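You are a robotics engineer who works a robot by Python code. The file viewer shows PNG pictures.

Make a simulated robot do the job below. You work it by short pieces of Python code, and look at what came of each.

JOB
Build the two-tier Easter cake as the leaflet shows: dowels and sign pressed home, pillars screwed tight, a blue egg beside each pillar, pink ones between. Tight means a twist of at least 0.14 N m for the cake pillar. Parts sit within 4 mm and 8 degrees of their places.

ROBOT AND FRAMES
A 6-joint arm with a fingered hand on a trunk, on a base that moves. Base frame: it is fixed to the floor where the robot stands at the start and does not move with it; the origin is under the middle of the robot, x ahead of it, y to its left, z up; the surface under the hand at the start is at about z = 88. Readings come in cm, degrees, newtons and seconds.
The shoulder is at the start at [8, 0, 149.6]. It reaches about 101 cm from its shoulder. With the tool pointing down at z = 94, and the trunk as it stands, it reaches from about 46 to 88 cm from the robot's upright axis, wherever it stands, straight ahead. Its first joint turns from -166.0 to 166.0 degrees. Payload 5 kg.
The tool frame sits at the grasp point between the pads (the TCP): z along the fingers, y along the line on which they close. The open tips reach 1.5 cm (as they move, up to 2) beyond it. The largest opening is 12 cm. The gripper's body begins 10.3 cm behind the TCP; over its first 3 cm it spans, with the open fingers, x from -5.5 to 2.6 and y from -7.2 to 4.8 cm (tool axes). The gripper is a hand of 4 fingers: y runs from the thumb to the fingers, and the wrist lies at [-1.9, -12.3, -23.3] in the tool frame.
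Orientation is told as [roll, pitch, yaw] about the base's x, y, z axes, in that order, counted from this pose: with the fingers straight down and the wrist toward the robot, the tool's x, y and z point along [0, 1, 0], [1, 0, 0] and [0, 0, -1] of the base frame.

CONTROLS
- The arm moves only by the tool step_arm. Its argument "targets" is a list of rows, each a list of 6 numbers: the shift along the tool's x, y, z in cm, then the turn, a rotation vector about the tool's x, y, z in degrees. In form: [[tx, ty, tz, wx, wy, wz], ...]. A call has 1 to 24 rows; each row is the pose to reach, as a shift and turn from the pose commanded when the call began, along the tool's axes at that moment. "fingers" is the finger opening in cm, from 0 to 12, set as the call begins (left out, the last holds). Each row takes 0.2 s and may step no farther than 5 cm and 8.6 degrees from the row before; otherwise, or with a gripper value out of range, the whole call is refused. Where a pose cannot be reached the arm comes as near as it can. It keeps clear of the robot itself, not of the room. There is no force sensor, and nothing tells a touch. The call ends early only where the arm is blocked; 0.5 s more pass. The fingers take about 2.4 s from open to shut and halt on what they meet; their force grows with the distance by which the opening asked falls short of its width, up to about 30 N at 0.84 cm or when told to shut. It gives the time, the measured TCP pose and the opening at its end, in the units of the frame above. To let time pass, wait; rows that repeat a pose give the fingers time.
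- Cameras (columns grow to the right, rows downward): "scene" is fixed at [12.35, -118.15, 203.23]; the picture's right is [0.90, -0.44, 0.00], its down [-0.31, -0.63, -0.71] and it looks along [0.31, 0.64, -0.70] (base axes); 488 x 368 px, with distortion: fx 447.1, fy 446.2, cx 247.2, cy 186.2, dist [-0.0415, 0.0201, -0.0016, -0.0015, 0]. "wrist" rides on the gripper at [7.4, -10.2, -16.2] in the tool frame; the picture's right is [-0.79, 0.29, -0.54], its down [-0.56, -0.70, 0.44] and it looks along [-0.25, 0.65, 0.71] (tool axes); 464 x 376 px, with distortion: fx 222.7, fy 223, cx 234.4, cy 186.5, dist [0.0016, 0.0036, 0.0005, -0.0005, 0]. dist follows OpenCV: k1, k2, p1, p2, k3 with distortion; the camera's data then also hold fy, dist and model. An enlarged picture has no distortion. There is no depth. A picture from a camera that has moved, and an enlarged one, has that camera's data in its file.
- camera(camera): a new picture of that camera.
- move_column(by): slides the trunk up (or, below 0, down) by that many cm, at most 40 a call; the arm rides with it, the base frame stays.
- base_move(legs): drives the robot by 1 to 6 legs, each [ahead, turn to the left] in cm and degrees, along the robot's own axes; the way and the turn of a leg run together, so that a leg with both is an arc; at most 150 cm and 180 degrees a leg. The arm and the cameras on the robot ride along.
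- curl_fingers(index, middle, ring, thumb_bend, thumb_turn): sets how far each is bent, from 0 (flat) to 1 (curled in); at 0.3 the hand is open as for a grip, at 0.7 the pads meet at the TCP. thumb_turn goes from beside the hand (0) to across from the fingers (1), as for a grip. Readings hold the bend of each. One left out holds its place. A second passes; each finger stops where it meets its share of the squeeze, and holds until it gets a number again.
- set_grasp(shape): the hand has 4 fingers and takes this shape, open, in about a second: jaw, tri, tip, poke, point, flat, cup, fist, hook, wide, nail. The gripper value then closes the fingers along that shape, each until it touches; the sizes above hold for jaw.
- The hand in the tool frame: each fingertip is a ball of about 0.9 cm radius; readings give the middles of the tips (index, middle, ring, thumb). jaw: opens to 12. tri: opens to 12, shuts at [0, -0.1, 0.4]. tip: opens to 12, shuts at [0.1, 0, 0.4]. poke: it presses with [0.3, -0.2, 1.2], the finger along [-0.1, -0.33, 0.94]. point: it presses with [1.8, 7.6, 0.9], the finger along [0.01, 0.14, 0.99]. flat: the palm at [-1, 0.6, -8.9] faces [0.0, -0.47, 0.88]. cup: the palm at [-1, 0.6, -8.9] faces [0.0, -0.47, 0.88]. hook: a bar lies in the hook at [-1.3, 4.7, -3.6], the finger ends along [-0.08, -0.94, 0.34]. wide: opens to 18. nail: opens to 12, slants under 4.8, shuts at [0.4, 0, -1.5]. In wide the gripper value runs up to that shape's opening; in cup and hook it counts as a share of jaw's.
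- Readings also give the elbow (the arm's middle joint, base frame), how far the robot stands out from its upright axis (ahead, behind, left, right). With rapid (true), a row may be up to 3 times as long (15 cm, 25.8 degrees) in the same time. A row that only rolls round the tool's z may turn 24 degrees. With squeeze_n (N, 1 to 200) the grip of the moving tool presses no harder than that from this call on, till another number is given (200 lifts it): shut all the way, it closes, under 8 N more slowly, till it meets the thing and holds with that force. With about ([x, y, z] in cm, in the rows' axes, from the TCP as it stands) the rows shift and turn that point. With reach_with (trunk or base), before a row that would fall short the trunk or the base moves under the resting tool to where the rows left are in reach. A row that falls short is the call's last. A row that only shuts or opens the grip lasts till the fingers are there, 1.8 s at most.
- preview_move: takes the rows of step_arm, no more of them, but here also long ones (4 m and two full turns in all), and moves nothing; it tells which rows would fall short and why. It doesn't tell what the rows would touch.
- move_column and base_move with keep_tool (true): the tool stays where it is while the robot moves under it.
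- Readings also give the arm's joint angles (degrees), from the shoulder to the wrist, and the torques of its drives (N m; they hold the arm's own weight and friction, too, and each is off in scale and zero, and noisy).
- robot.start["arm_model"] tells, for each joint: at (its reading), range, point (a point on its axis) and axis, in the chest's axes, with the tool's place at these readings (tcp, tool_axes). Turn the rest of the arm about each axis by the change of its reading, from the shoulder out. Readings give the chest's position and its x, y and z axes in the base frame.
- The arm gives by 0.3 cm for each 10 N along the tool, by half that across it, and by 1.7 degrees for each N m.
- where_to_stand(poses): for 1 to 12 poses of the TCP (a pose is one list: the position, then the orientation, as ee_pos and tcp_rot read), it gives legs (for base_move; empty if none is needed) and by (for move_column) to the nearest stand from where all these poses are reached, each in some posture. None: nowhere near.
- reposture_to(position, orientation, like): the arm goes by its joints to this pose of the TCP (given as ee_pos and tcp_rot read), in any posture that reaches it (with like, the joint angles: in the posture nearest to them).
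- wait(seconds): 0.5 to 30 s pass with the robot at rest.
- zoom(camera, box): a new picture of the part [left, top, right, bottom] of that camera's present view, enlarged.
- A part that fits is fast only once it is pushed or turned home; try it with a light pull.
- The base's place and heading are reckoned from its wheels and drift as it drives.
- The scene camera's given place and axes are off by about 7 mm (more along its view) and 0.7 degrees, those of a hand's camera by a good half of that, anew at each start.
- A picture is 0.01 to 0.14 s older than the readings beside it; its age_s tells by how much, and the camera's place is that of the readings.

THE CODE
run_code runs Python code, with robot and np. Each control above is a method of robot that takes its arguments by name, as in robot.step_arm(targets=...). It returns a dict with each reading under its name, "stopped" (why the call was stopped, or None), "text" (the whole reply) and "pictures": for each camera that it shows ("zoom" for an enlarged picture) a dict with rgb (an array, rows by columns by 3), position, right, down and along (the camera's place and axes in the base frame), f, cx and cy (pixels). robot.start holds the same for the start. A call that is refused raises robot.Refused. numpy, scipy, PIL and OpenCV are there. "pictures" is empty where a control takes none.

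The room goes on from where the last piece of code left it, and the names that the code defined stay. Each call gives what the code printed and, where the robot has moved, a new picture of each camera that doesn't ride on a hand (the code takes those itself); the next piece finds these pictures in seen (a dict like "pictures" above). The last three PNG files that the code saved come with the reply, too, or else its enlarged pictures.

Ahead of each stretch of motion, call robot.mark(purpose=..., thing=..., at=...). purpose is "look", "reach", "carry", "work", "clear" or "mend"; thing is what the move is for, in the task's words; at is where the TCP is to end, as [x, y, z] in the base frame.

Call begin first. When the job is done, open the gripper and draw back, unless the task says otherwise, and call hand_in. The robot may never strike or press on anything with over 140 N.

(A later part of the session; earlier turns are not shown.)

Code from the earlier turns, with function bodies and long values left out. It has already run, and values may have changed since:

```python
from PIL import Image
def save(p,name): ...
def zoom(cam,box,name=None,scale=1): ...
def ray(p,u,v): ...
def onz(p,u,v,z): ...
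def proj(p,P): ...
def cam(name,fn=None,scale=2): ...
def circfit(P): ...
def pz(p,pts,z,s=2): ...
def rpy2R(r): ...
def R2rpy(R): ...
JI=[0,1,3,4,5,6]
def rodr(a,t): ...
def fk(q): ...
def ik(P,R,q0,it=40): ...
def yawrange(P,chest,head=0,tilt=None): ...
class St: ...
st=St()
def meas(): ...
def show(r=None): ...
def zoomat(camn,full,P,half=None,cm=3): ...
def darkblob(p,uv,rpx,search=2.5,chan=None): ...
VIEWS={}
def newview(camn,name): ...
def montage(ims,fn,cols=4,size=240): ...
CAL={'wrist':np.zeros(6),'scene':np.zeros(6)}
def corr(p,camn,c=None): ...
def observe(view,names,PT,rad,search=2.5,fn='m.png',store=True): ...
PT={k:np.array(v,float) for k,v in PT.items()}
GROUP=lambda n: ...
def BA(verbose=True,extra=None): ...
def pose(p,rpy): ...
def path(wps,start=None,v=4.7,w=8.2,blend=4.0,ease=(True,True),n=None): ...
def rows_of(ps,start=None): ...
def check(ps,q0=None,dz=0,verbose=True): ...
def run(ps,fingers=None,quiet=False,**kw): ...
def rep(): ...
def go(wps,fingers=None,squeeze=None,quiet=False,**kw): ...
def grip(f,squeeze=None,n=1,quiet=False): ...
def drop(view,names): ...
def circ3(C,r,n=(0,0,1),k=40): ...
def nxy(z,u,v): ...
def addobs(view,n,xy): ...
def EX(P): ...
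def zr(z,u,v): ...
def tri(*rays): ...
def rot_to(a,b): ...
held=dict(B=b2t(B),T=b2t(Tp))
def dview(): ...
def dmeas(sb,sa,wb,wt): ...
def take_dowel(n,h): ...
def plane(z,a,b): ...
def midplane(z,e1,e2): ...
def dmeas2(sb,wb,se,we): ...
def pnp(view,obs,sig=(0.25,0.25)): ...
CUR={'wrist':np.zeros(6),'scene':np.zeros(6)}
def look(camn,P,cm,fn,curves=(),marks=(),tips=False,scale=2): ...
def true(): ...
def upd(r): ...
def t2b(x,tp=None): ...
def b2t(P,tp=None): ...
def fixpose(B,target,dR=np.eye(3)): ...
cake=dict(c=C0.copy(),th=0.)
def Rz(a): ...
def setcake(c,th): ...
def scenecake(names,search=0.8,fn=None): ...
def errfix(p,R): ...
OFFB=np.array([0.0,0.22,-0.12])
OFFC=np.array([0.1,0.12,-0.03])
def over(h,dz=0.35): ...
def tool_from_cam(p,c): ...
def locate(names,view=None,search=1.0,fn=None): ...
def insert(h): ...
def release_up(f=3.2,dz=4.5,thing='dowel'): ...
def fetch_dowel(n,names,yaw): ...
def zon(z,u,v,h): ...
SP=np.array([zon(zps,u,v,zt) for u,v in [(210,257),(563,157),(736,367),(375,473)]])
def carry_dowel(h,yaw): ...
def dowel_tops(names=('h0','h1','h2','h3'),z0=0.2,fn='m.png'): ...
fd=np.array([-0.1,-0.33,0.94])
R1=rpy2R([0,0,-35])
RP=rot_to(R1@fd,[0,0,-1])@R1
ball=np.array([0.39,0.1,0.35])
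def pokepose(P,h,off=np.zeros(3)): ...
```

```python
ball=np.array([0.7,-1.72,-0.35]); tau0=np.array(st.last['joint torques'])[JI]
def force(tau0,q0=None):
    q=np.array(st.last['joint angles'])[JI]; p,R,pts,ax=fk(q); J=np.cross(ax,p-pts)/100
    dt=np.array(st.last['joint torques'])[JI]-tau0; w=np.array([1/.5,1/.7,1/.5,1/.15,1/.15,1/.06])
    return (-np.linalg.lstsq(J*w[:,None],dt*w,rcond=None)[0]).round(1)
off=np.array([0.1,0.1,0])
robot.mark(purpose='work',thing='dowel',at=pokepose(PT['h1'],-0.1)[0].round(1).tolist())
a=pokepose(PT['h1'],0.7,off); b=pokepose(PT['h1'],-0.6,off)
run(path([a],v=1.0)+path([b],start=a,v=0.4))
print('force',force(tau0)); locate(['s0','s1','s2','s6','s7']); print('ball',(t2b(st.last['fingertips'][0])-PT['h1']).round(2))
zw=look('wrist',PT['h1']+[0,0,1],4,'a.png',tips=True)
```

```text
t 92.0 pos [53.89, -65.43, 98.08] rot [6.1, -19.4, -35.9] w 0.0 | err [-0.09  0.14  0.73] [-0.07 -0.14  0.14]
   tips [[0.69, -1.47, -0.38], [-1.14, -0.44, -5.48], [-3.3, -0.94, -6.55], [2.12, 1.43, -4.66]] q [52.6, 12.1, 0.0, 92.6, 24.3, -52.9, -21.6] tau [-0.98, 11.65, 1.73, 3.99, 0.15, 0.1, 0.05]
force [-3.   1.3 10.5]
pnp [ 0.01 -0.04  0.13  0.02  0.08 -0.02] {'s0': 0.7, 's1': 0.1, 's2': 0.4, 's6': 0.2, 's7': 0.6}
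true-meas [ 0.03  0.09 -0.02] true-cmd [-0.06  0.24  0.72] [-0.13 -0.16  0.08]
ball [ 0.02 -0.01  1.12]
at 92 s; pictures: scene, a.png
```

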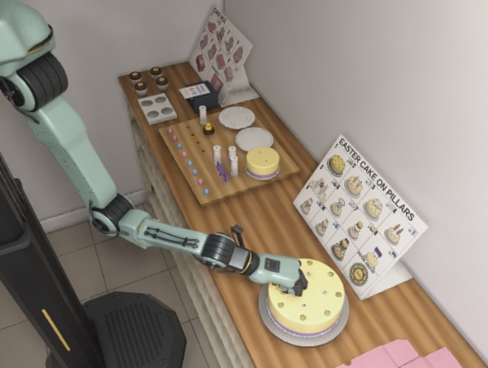

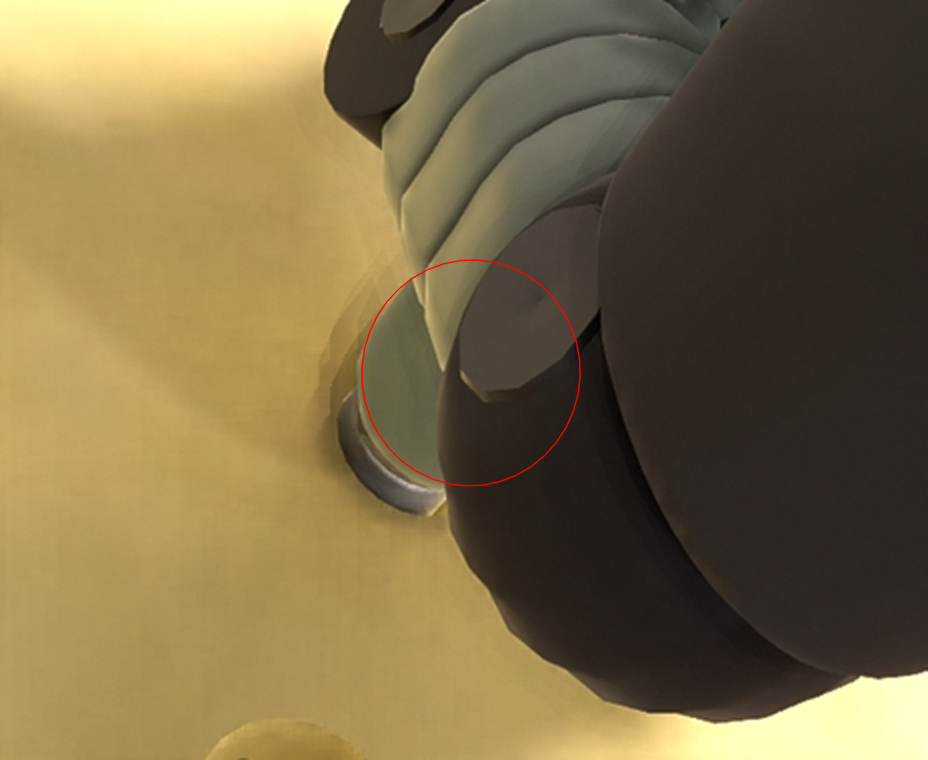

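```python
run(path([pokepose(PT['h1'],-1.4,off)],v=0.4))
print('force',force(tau0)); locate(['s0','s1','s2','s6','s7']); print('ball',(t2b(st.last['fingertips'][0])-PT['h1']).round(2))
zw=look('wrist',PT['h1']+[0,0,1],4,'a.png',tips=True)
```

```text
t 93.3 pos [53.93, -65.52, 97.83] rot [6.3, -19.4, -36.0] w 0.0 | err [-0.05  0.05  1.28] [ 0.08 -0.25  0.11]
   tips [[0.57, -1.26, -0.15], [-1.14, -0.44, -5.48], [-3.3, -0.94, -6.55], [2.12, 1.43, -4.66]] q [52.7, 12.3, 0.0, 91.9, 24.8, -52.7, -22.0] tau [1.0, 8.97, 1.99, 0.06, -1.28, -0.43, -0.45]
force [-3.3  6.3 19.3]
pnp [ 0.05 -0.12 -0.01  0.13  0.09 -0.05] {'s0': 0.8, 's1': 0.2, 's2': 0.4, 's6': 0.1, 's7': 0.5}
true-meas [-0.02  0.13  0.09] true-cmd [-0.06  0.18  1.37] [-0.02 -0.27  0.12]
ball [ 0.18 -0.31  0.82]
at 93 s; pictures: scene, a.png
```

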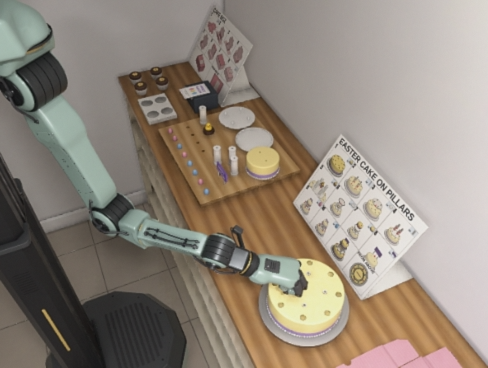

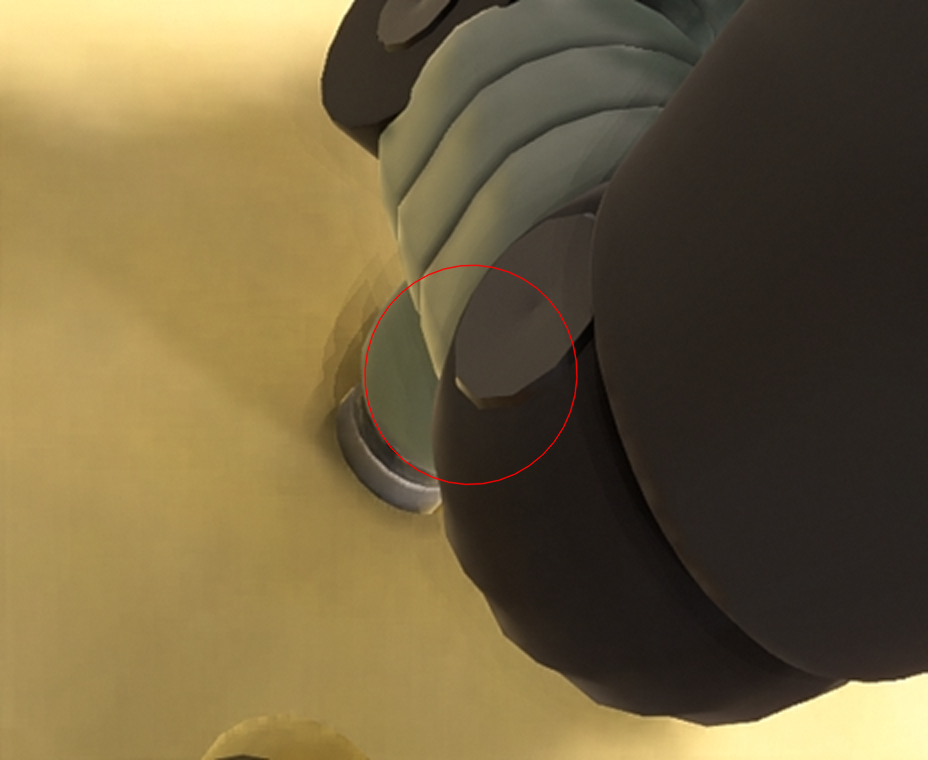

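```python
run(path([pokepose(PT['h1']+[-0.2,0.3,0],-2.2,off)],v=0.4))
print('force',force(tau0)); locate(['s0','s1','s2','s6','s7']); print('ball',(t2b(st.last['fingertips'][0])-PT['h1']).round(2))
zw=look('wrist',PT['h1']+[0,0,1],4,'a.png',tips=True,curves=[circ3(PT['h1']+[0,0,0.27],0.6)])
```

```text
t 94.6 pos [53.83, -65.41, 97.84] rot [6.3, -20.2, -36.1] w 0.0 | err [ 0.05 -0.14  2.09] [-0.39 -0.9   0.01]
   tips [[0.57, -1.26, -0.15], [-1.14, -0.44, -5.48], [-3.3, -0.94, -6.55], [2.11, 1.53, -4.66]] q [52.7, 11.8, 0.0, 92.2, 25.0, -51.8, -22.1] tau [-1.24, -2.37, 2.68, -8.03, -2.09, -3.55, -0.65]
force [-4.6  2.9 34.9]
pnp [-0.06 -0.05 -0.03 -0.01  0.06 -0.07] {'s0': 0.6, 's1': 0.1, 's2': 0.3, 's6': 0.1, 's7': 0.5}
true-meas [-0.02  0.11  0.07] true-cmd [ 0.03 -0.03  2.17] [-0.4  -0.85 -0.03]
ball [ 0.08 -0.22  0.8 ]
at 95 s; pictures: scene, a.png
```

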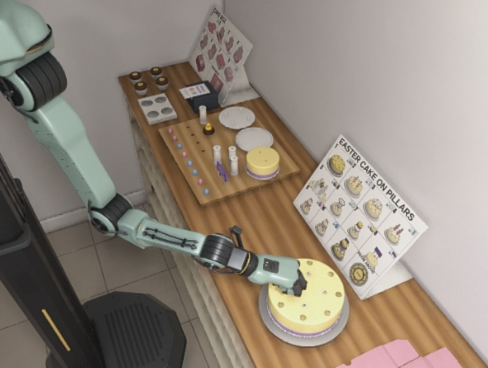

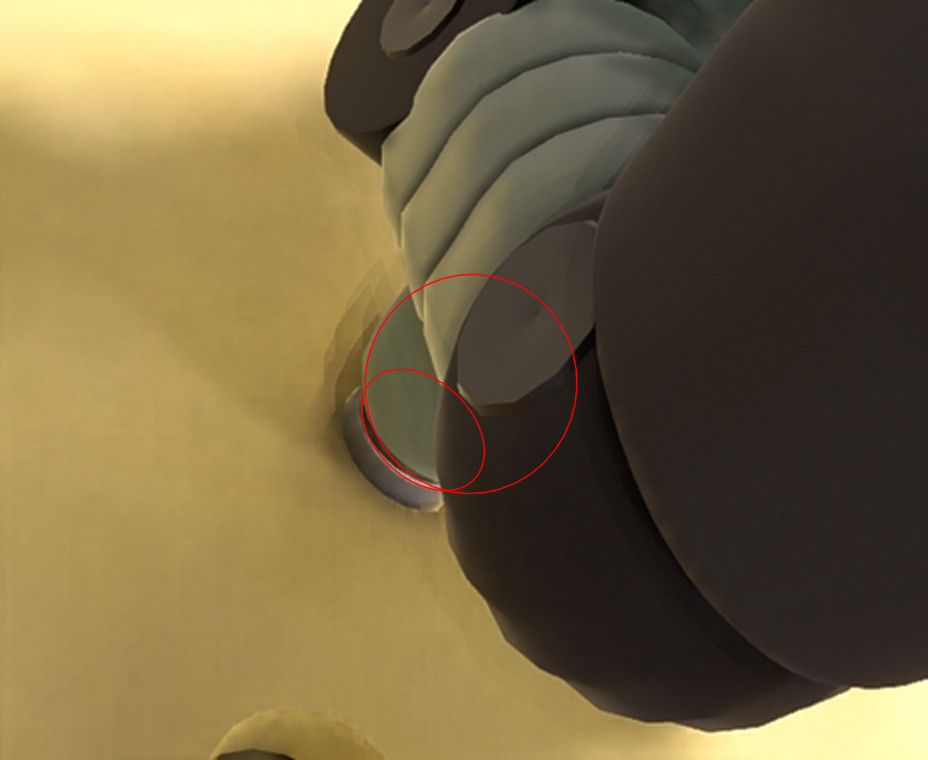

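```python
ball=np.array([0.68,-1.6,-0.3])
robot.mark(purpose='reach',thing='dowel',at=pokepose(PT['h0'],1.2)[0].round(1).tolist())
go([pokepose(PT['h1'],1.6,off),pokepose(PT['h0'],1.6,off)],v=2.5,blend=1.0)
scenecake(['s2','s3','s4','s5','s6'])
locate(['s0','s1','s2','s6','s7'])
dowel_tops(z0=0.2)
zs=look('scene',PT['h2'],4,'b.png'); zw=look('wrist',PT['h1'],2,'a.png')
```

```text
check rows 6 err 0.01 margin 54 elbow z 111 maxdq 3 q [ 45.  18.  86.  17. -50. -13.]
t 96.3 pos [61.1, -64.39, 99.51] rot [6.0, -19.1, -35.8] w 0.0 | err [ 0.08  0.1  -0.04] [0.03 0.16 0.21]
   tips [[0.75, -1.58, -0.29], [-1.14, -0.44, -5.48], [-3.3, -0.94, -6.55], [2.1, 1.24, -4.6]] q [45.3, 17.9, 0.0, 87.3, 17.0, -51.1, -13.0] tau [0.48, 19.84, 1.46, 9.43, 0.71, 1.5, 0.2]
cake [ 57.1  -66.97   3.88] change [-0.   -0.01  0.02] {'s2': 0.45, 's3': 0.01, 's4': 0.01, 's5': 0.01, 's6': 0.01}
s6 out
s7 out
pnp [-0.02  0.13  0.4  -0.11 -0.15  0.01] {'s0': 0.1, 's1': 8.8, 's2': 5.4}
true-meas [ 0.12 -0.18 -0.38] true-cmd [ 0.2  -0.08 -0.42] [0.2  0.28 0.03]
h0 [ 0.06 -0.11 -0.08] [0.05, 0.05]
h1 [0.07 0.07 0.19] [0.021, 0.021]
h2 [0.06 0.04 0.04] [0.002, 0.002]
h3 [0.07 0.08 0.24] [0.101, 0.101]
at 96 s; pictures: scene, m.png, b.png, a.png
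```

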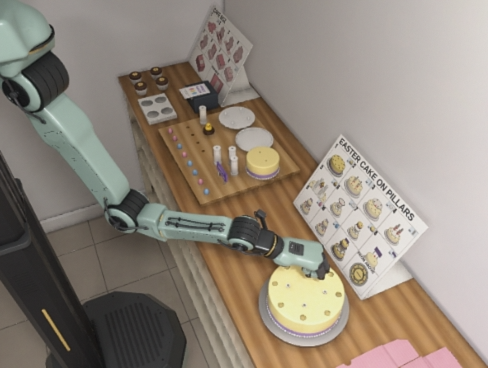

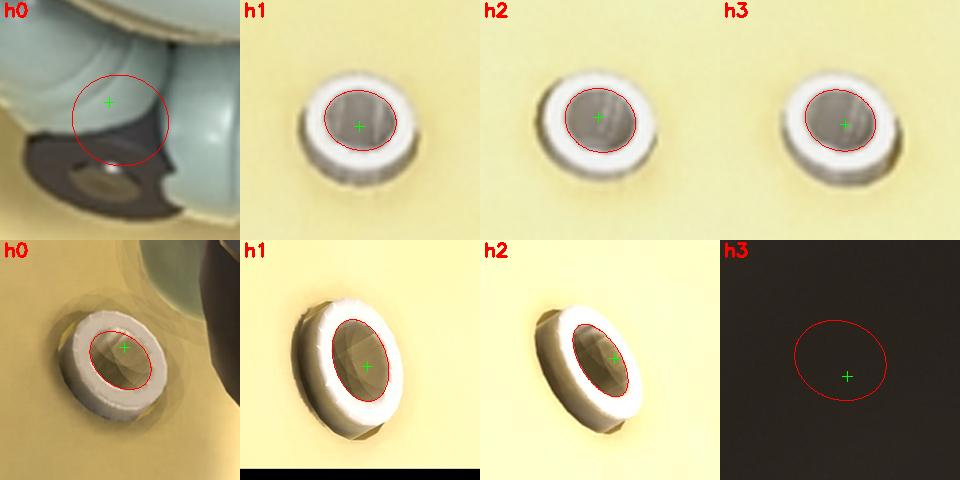

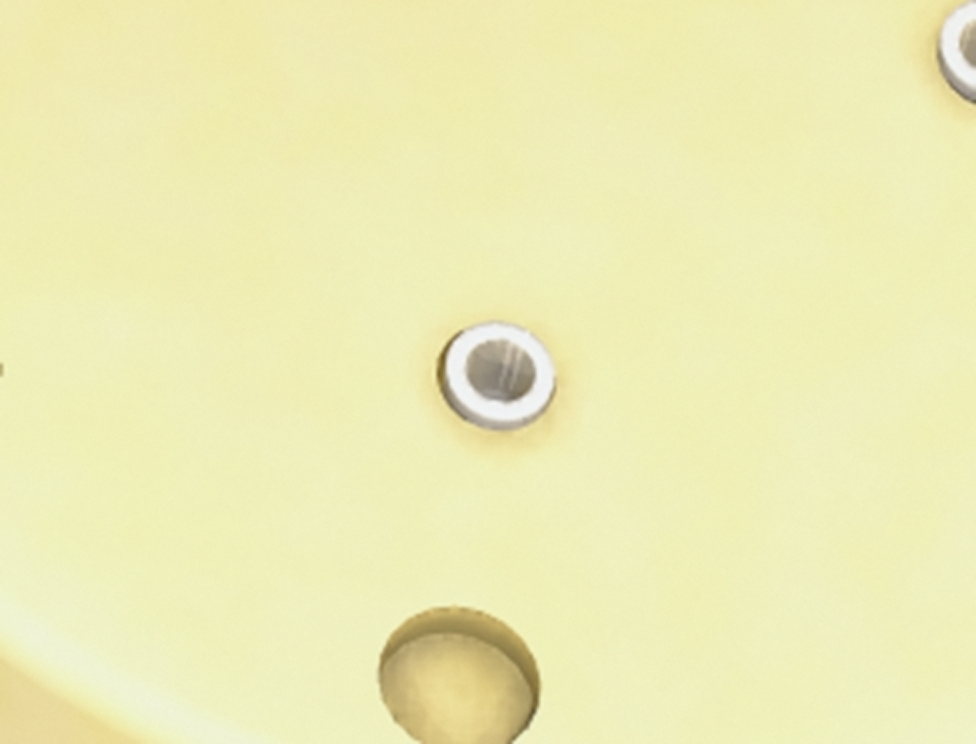

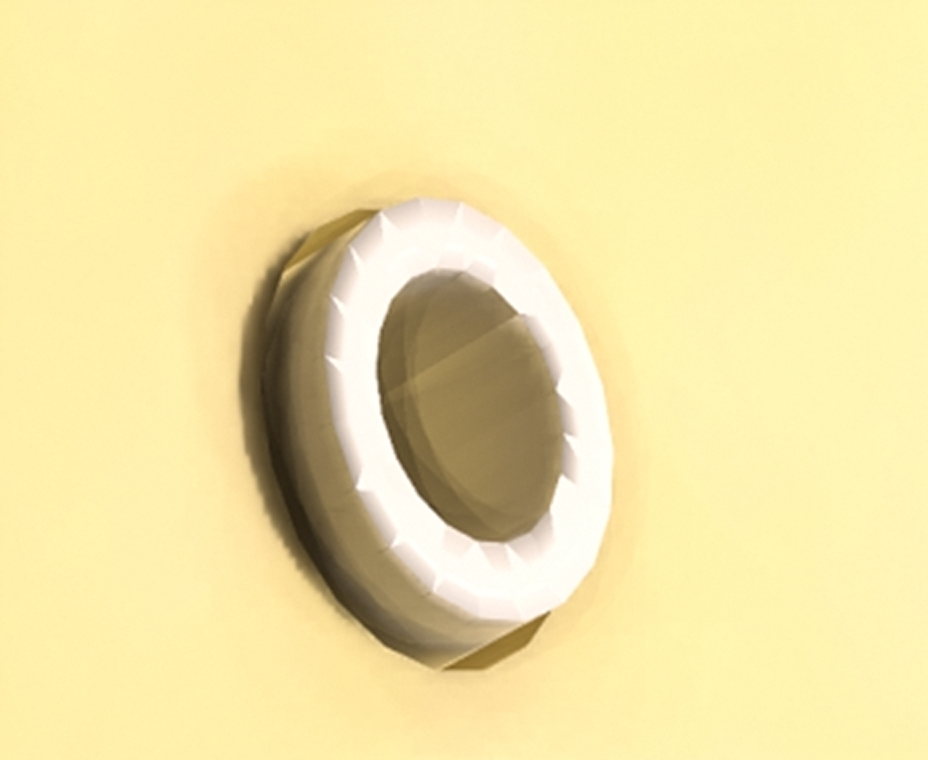

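```python
cam('wrist','w.png')
a=zoom('scene',[360,195,388,222],'a.png',2)
a=zoom('scene',[342,172,370,199],'b.png',2)
```

```text
at 96 s; pictures: w.png, a.png, b.png
```

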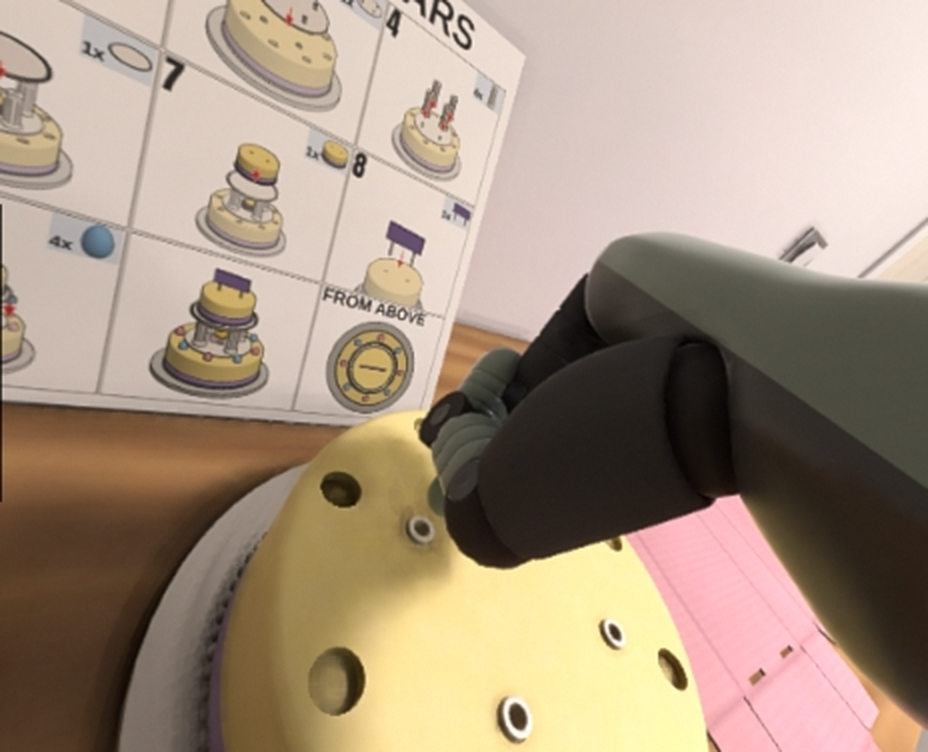

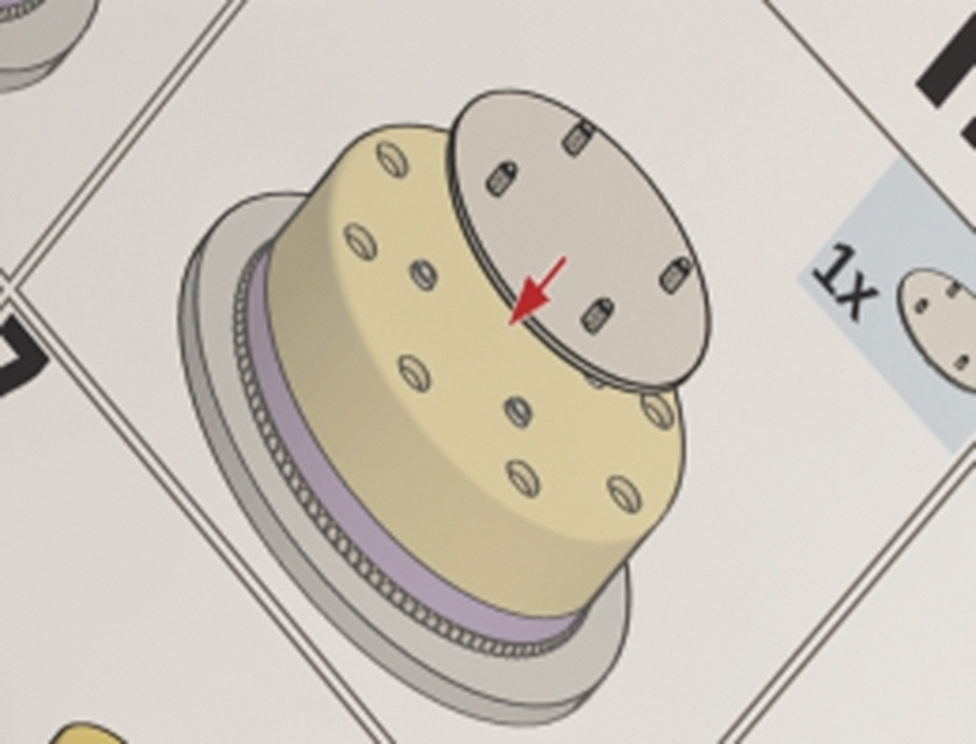

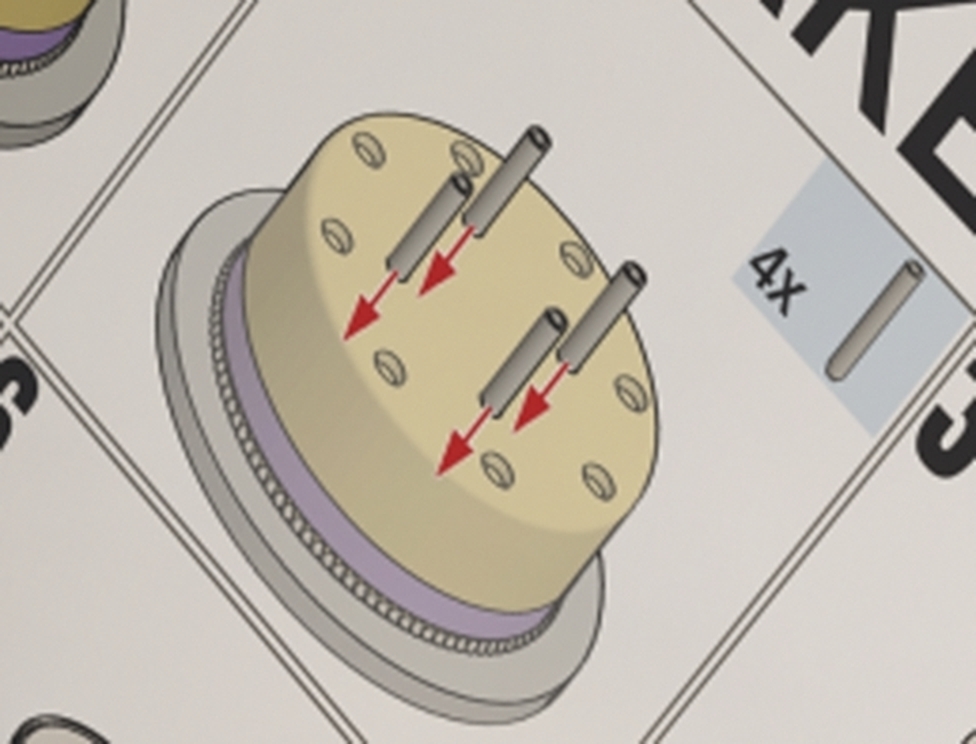

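```python
a=zoom('wrist',[108,0,172,52],'a.png',2)
a=zoom('wrist',[70,125,150,200],'b.png',2)
a=zoom('scene',[366,201,380,214],'c.png',2)
```

```text
at 96 s; pictures: a.png, b.png, c.png
```

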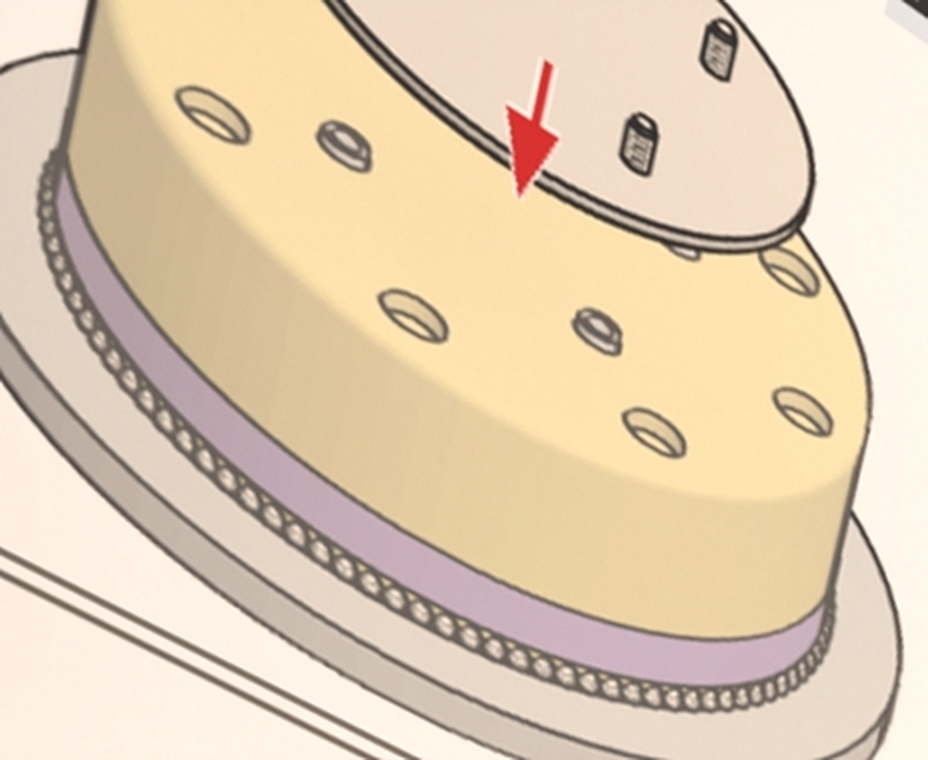

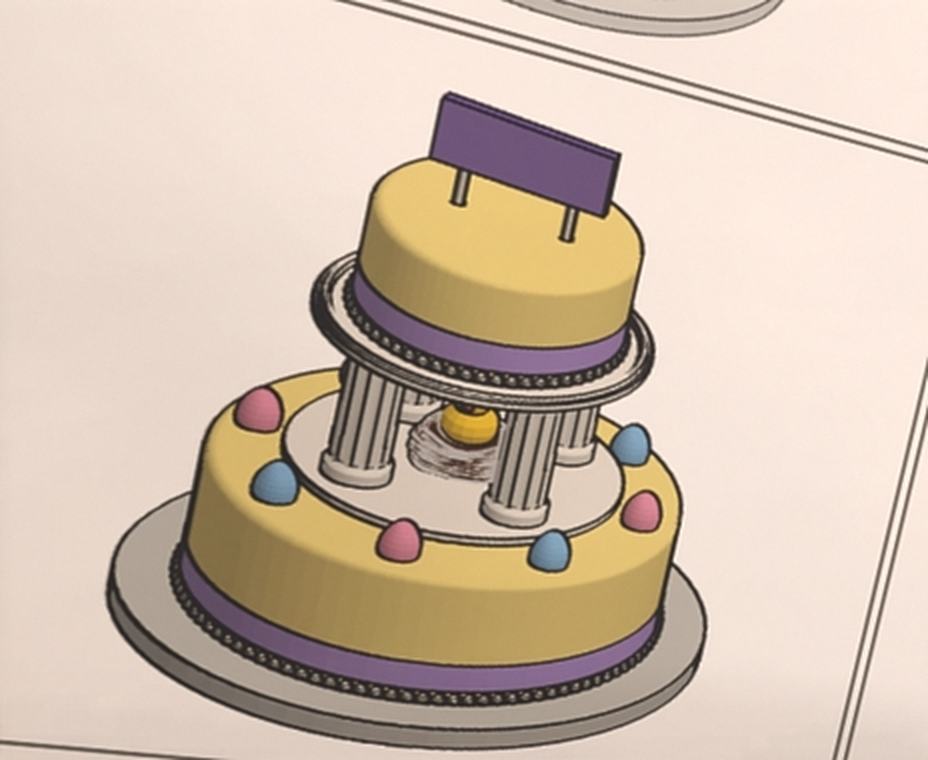

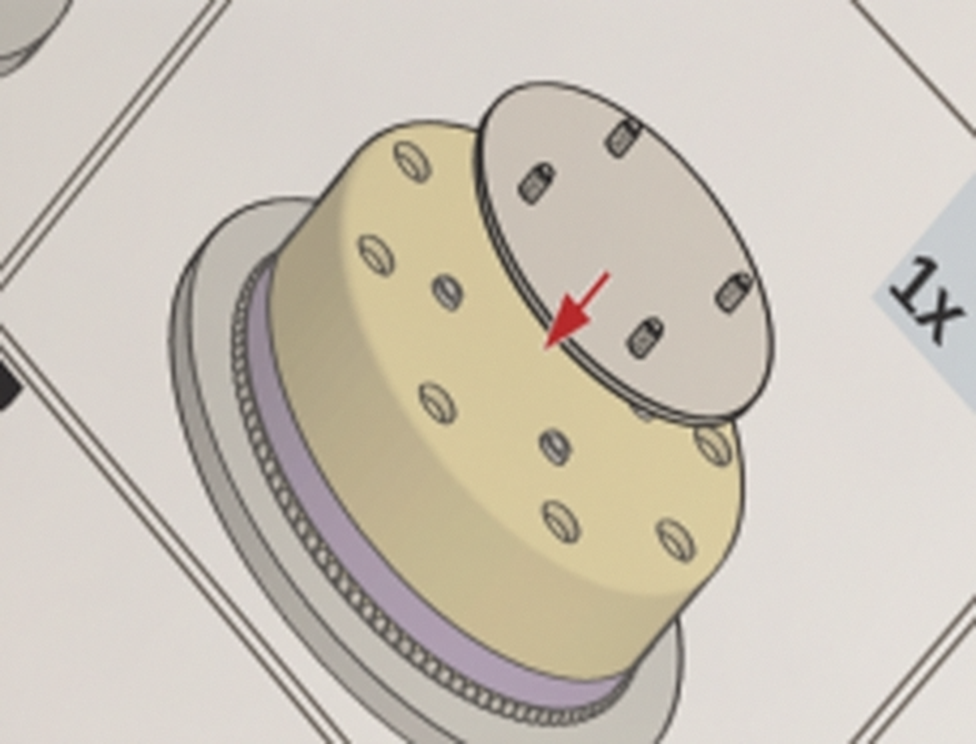

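```python
def press(h,first=False):
    robot.mark(purpose='work',thing='dowel',at=pokepose(PT[h],0.2)[0].round(1).tolist())
    a=pokepose(PT[h],0.7,off); b=pokepose(PT[h]+[-0.15,0.22,0],-1.9,off)
    pre=path([a],v=1.2) if first else path([pokepose(PT[prev],1.5,off),pokepose(PT[h],1.5,off),a],v=2.5,blend=1.0)
    run(pre+path([b],start=a,v=0.6),quiet=True)
    print(h,'force',force(tau0),'ball',(t2b(st.last['fingertips'][0])-PT[h]).round(2),'err',(meas()[0]-st.cmd[0]).round(2))
    return look('wrist',PT[h]+[0,0,1],3,None)['im']
ims=[press('h0',True)]; prev='h0'
ims.append(press('h3')); prev='h3'
ims.append(press('h2')); prev='h2'
montage(ims,'a.png',cols=3,size=400)
robot.mark(purpose='clear',thing='dowel',at=(cake['c']+[-2,4,12]).round(1).tolist())
go([pokepose(PT['h2'],2.0,off),pose(cake['c']+[-2,6,13],[0,0,-30])],v=3.5,blend=1.5)
scenecake(['s2','s3','s4','s5','s6','s7'])
locate(['s%d'%i for i in range(8)])
dowel_tops(z0=0.2)
```

```text
h0 force [-4.   6.7 28.3] ball [0.08 0.01 0.98] err [0.14 0.13 2.02]
h3 force [ 0.6  3.  25.3] ball [0.34 0.07 1.08] err [ 0.35 -0.04  2.05]
h2 force [-4.1  5.4 28. ] ball [ 0.05 -0.1   1.  ] err [0.02 0.07 2.04]
check rows 7 err 0.00 margin 22 elbow z 113 maxdq 9 q [ 45.  26. 102.   9. -93. -12.]
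t 105.9 pos [55.27, -60.76, 109.91] rot [0.0, -0.4, -30.1] w 0.0 | err [0.17 0.21 0.03] [-0.2  -0.35 -0.1 ]
   tips [[0.58, -0.93, 0.0], [-1.14, -0.44, -5.48], [-3.3, -0.94, -6.55], [2.16, 0.7, -4.28]] q [44.5, 25.6, 0.0, 103.6, 9.1, -92.9, -11.6] tau [-1.01, 21.24, 1.59, 7.49, 0.58, 1.05, 0.33]
cake [ 57.1  -66.97   3.87] change [ 0.    0.   -0.01] {'s2': 0.0, 's3': 0.01, 's4': 0.01, 's5': 0.01, 's6': 0.0, 's7': 0.01}
pnp [-0.1   0.1  -0.08  0.08  0.1  -0.08] {'s0': 0.5, 's1': 0.4, 's2': 0.8, 's3': 50.6, 's4': 18.9, 's5': 50.0, 's6': 0.5, 's7': 0.2}
true-meas [-0.14  0.07 -0.04] true-cmd [ 0.03  0.28 -0.  ] [-0.3  -0.38 -0.05]
h0 [-0.01 -0.    0.31] [0.017, 0.017]
h1 [ 0.   -0.    0.32] [0.008, 0.008]
h2 [ 0.29  0.18 -0.13] [0.135, 0.135]
h3 [-0.11  0.04  0.17] [0.139, 0.139]
at 106 s; pictures: scene, a.png, m.png
```

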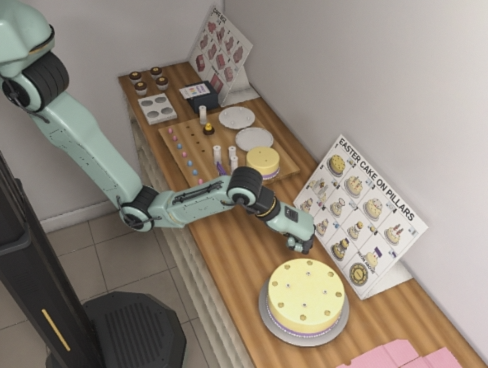

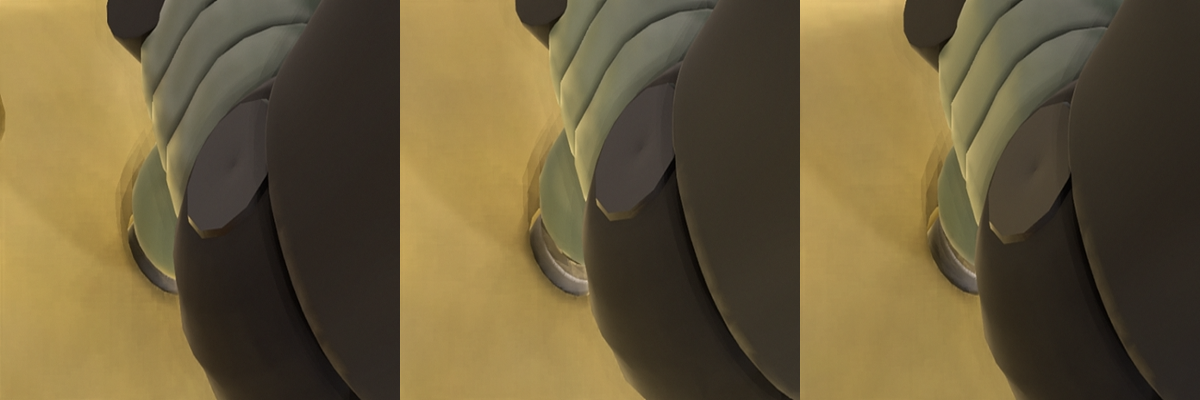

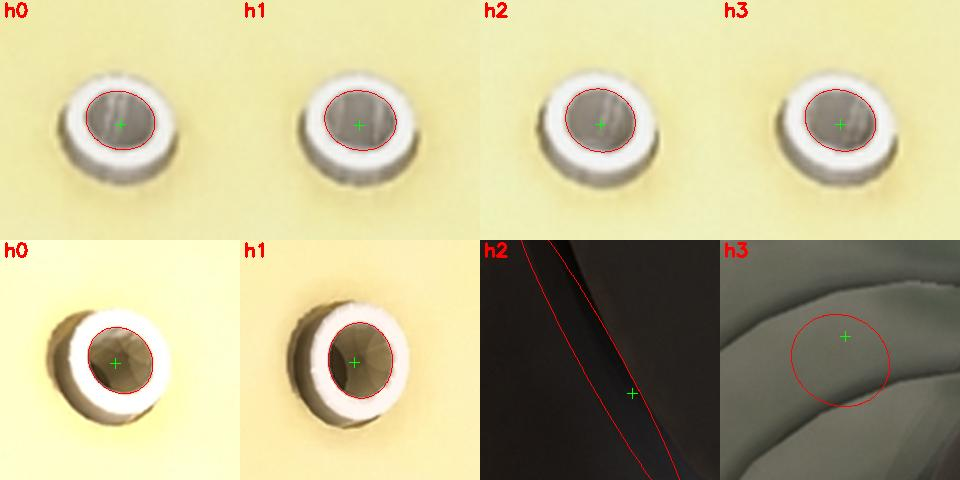

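```python
SPc=SP.mean(0); SPc[2]=91.2
Rg=rpy2R([0,0,35]); g=np.r_[SPc[:2],89.5]-Rg@[-0.7,0,0]
robot.mark(purpose='reach',thing='stud plate',at=g.round(1).tolist())
upd(robot.set_grasp(shape='wide')); show()
go([pose([58,-25,111],[0,0,0]),(np.r_[g[:2],106.5]-OFFB,Rg)],blend=15,fingers=17.5)
def column(by):
    r=upd(robot.move_column(by=by)); st.cmd=(st.cmd[0]+[0,0,by],st.cmd[1]); rep(); print('chest',r['chest position'])
print(check([(g,Rg)],dz=-7))
column(-7)
cam('wrist','w.png')
locate(['p1','p2','p3','p4'],fn='m.png')
zs=look('scene',t2b([0,0,0]),16,'b.png',tips=True)
```

```text
t 106.8 pos [55.32, -60.76, 109.91] rot [0.1, -0.3, -30.0] w 17.15 stop None
  tips [[0.7, 9.7, -1.73], [-1.42, 9.24, -1.51], [-3.69, 9.09, -1.68], [0.22, -9.79, -1.53]] bend [0.16, 0.19, 0.18, 0.0, 1.0]
  q [44.5, 25.7, 0.0, 103.5, 9.2, -92.9, -11.6] tau [-0.18, 21.29, 1.41, 8.52, 0.41, 1.29, 0.33] chest [0.36, -20.65, 149.72]
check rows 20 err 0.00 margin 13 elbow z 111 maxdq 10 q [-29.  47.  59.   4. -69.  -7.]
t 111.5 pos [75.3, 19.59, 106.64] rot [0.1, 0.1, 35.3] w 17.49 | err [-0.15  0.26  0.02] [0.02 0.14 0.3 ]
   tips [[0.86, 9.56, -1.72], [-1.38, 9.52, -1.63], [-3.61, 9.66, -1.92], [0.04, -9.68, -1.69]] q [-29.2, 46.9, 0.0, 58.6, 4.4, -68.8, -6.9] tau [-0.71, 30.0, 2.18, 10.26, 0.59, 1.19, 0.21]
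check rows 1 err 0.00 margin 39 elbow z 118 maxdq 17 q [-29.  47.  41.   5. -51.  -8.]
(np.float64(0.0014955735152700923), np.float64(39.211172773378514), array([-29.22708452,  46.92596138,  41.21117277,   4.95149483,
       -51.42775391,  -8.25027899]))
t 112.9 pos [75.23, 19.46, 99.65] rot [0.1, 0.0, 35.2] w 17.49 | err [-0.22  0.13  0.03] [0.08 0.06 0.2 ]
   tips [[0.86, 9.56, -1.72], [-1.38, 9.52, -1.63], [-3.61, 9.66, -1.92], [0.04, -9.68, -1.69]] q [-29.2, 46.8, 0.0, 58.8, 4.5, -68.9, -6.9] tau [-0.51, 29.05, 2.55, 9.06, 0.48, 1.33, 0.18]
chest [0.39, -20.66, 142.54]
p2 out
p3 out
p4 out
pnp [ 0.03  0.    0.03  0.    0.01 -0.  ] {'p1': 0.0}
true-meas [0.19 0.08 0.04] true-cmd [-0.02  0.21  0.07] [0.18 0.1  0.11]
at 113 s; pictures: scene, w.png, m.png, b.png
```

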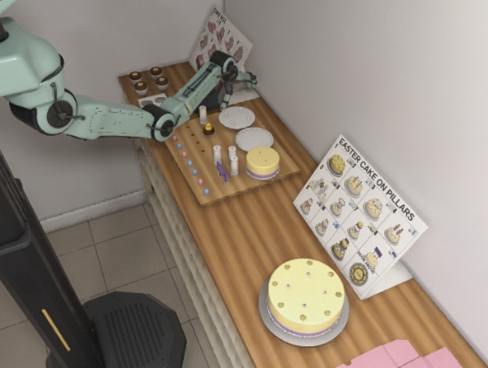

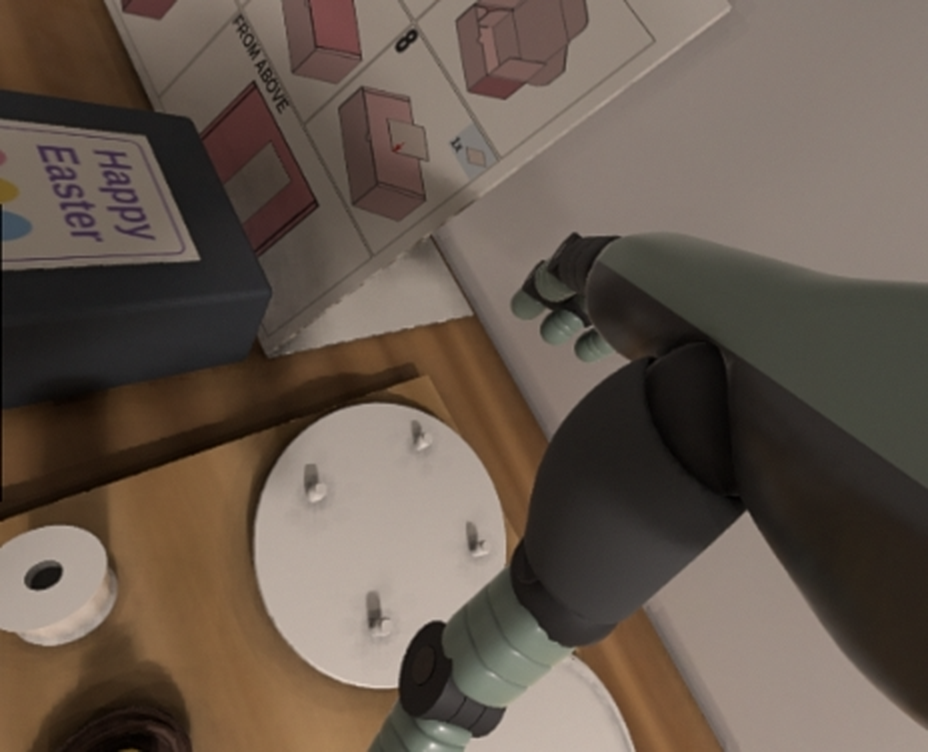

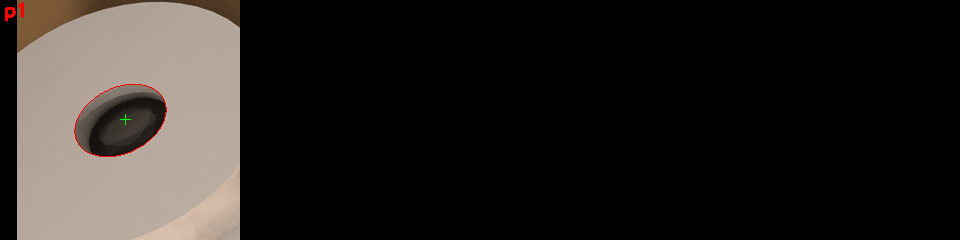

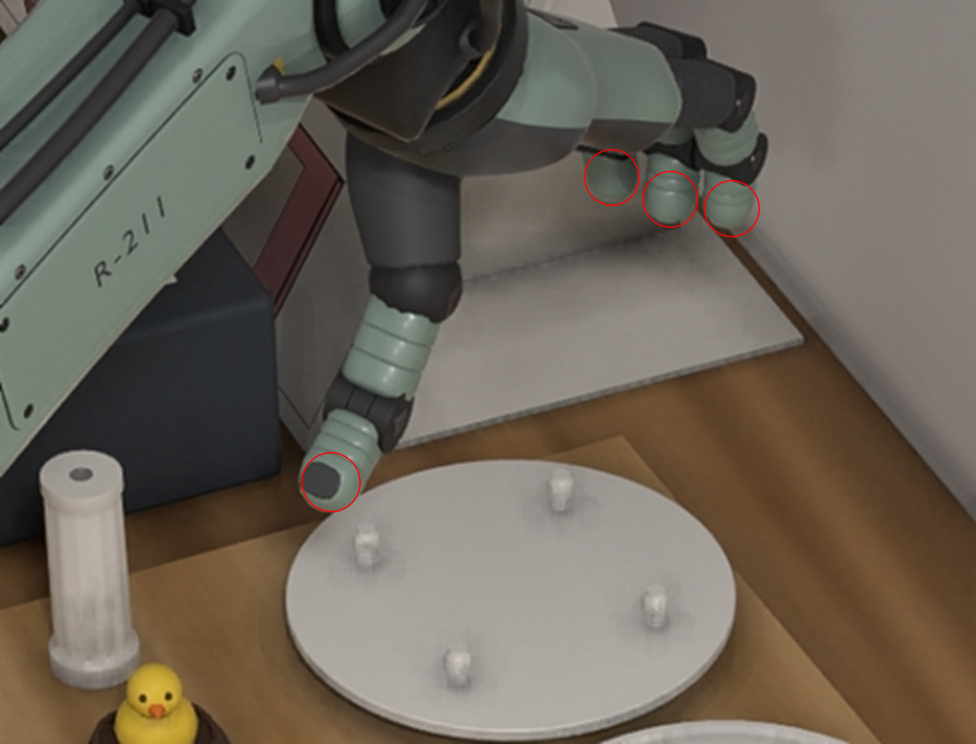

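```python
go([errfix(np.r_[g[:2],92.3],Rg)],fingers=16.0,v=2.0)
locate(['p1'])
for t in st.last['fingertips']: P=t2b(t); print((P-SPc).round(2),np.hypot(*(P-SPc)[:2]).round(2))
zw=look('wrist',SPc,12,'a.png',tips=True,curves=[circ3(SPc,7.5)],marks=SP)
```

```text
check rows 5 err 0.01 margin 46 elbow z 117 maxdq 3 q [-29.  46.  48.   4. -57.  -8.]
t 114.4 pos [75.43, 19.5, 92.04] rot [-0.4, -0.1, 35.2] w 16.27 | err [-0.04  0.16 -0.19] [-0.09 -0.21  0.31]
   tips [[0.69, 8.78, -1.0], [-1.39, 8.81, -0.93], [-3.5, 8.87, -1.41], [-0.02, -8.99, -0.94]] q [-29.4, 46.0, 0.0, 47.8, 4.4, -57.0, -7.8] tau [-1.07, 29.52, 2.43, 9.58, 0.36, 1.28, 0.37]
p1 out
true-meas [-0.03  0.15  0.14] true-cmd [-0.07  0.32 -0.05] [ 0.03 -0.04  0.35]
[6.32 6.31 1.98] 8.93
[7.55 4.63 1.92] 8.85
[8.81 2.94 2.41] 9.29
[-7.78 -4.52  1.92] 9.0
at 114 s; pictures: scene, a.png
```

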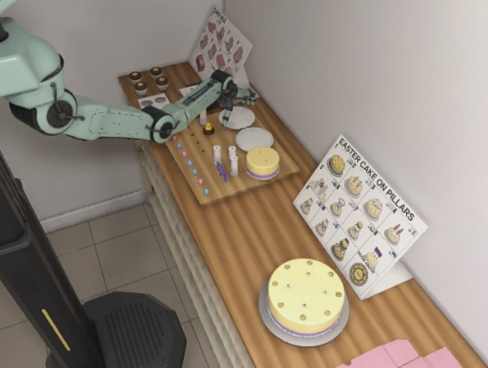

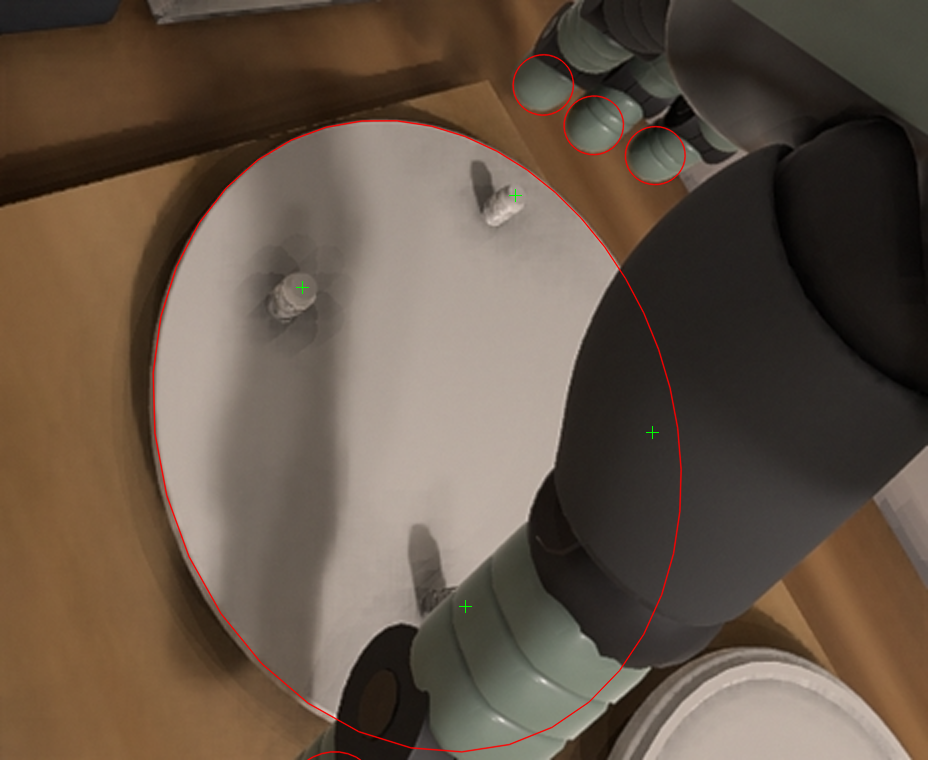

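```python
def onplane(z,u,v,tp,x=0.0):
    o,d=zr(z,u,v); n=tp[1][:,0]; P=o+d*((tp[0]+x*n-o)@n)/(d@n); return b2t(P,tp).round(2)
tpo=(np.array([75.43,19.54,99.69]),Rg)
print([onplane(zs,u,v,tpo) for u,v in [(331,481),(370,408),(415,290)]])
print([onplane(zs,u,v,tpo,-3.6) for u,v in [(731,208),(731,152),(722,95)]])
zs=look('scene',t2b([0,0,-2]),12,'b.png',tips=True)
```

```text
[array([-0.  , -9.7 , -1.74]), array([-0. , -7.3, -3. ]), array([-0.  , -4.48, -5.69])]
[array([-3.6 ,  9.62, -1.95]), array([-3.6 ,  9.52, -4.13]), array([-3.6 ,  8.79, -6.64])]
at 114 s; pictures: b.png
```

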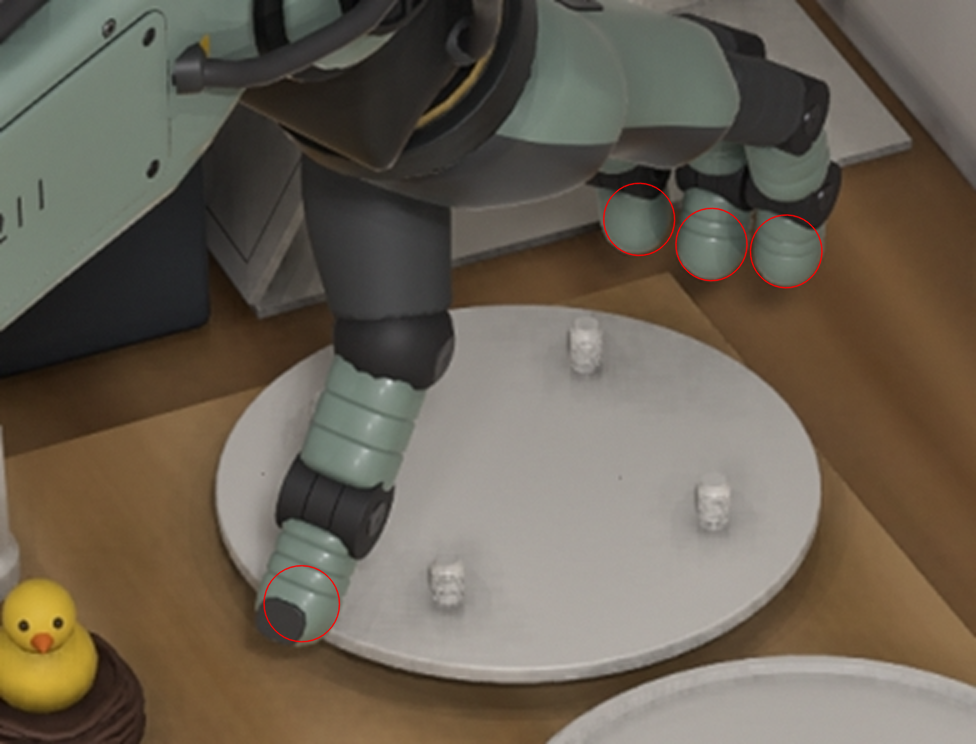

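```python
print('now',onplane(zw,378,700,true(),1.05),st.last['fingertips'][3],st.last['bend'])
V=VIEWS['W1']; p1_=corr(V['p'],'wrist'); p1_['scale']=2
print('12cm',onplane(p1_,417,615,tool_from_cam(V['p'],0),1.05),[0.04,-6.96,0.17])
zw2=look('wrist',t2b([0,8,-3]),5,'a.png',tips=True)
cam('wrist','w.png')
```

```text
now [ 1.05 -7.63 -3.4 ] [-0.02, -8.99, -0.94] [0.21, 0.21, 0.19, 0.0, 1.0]
12cm [ 1.05 -6.25 -1.9 ] [0.04, -6.96, 0.17]
at 114 s; pictures: a.png, w.png
```

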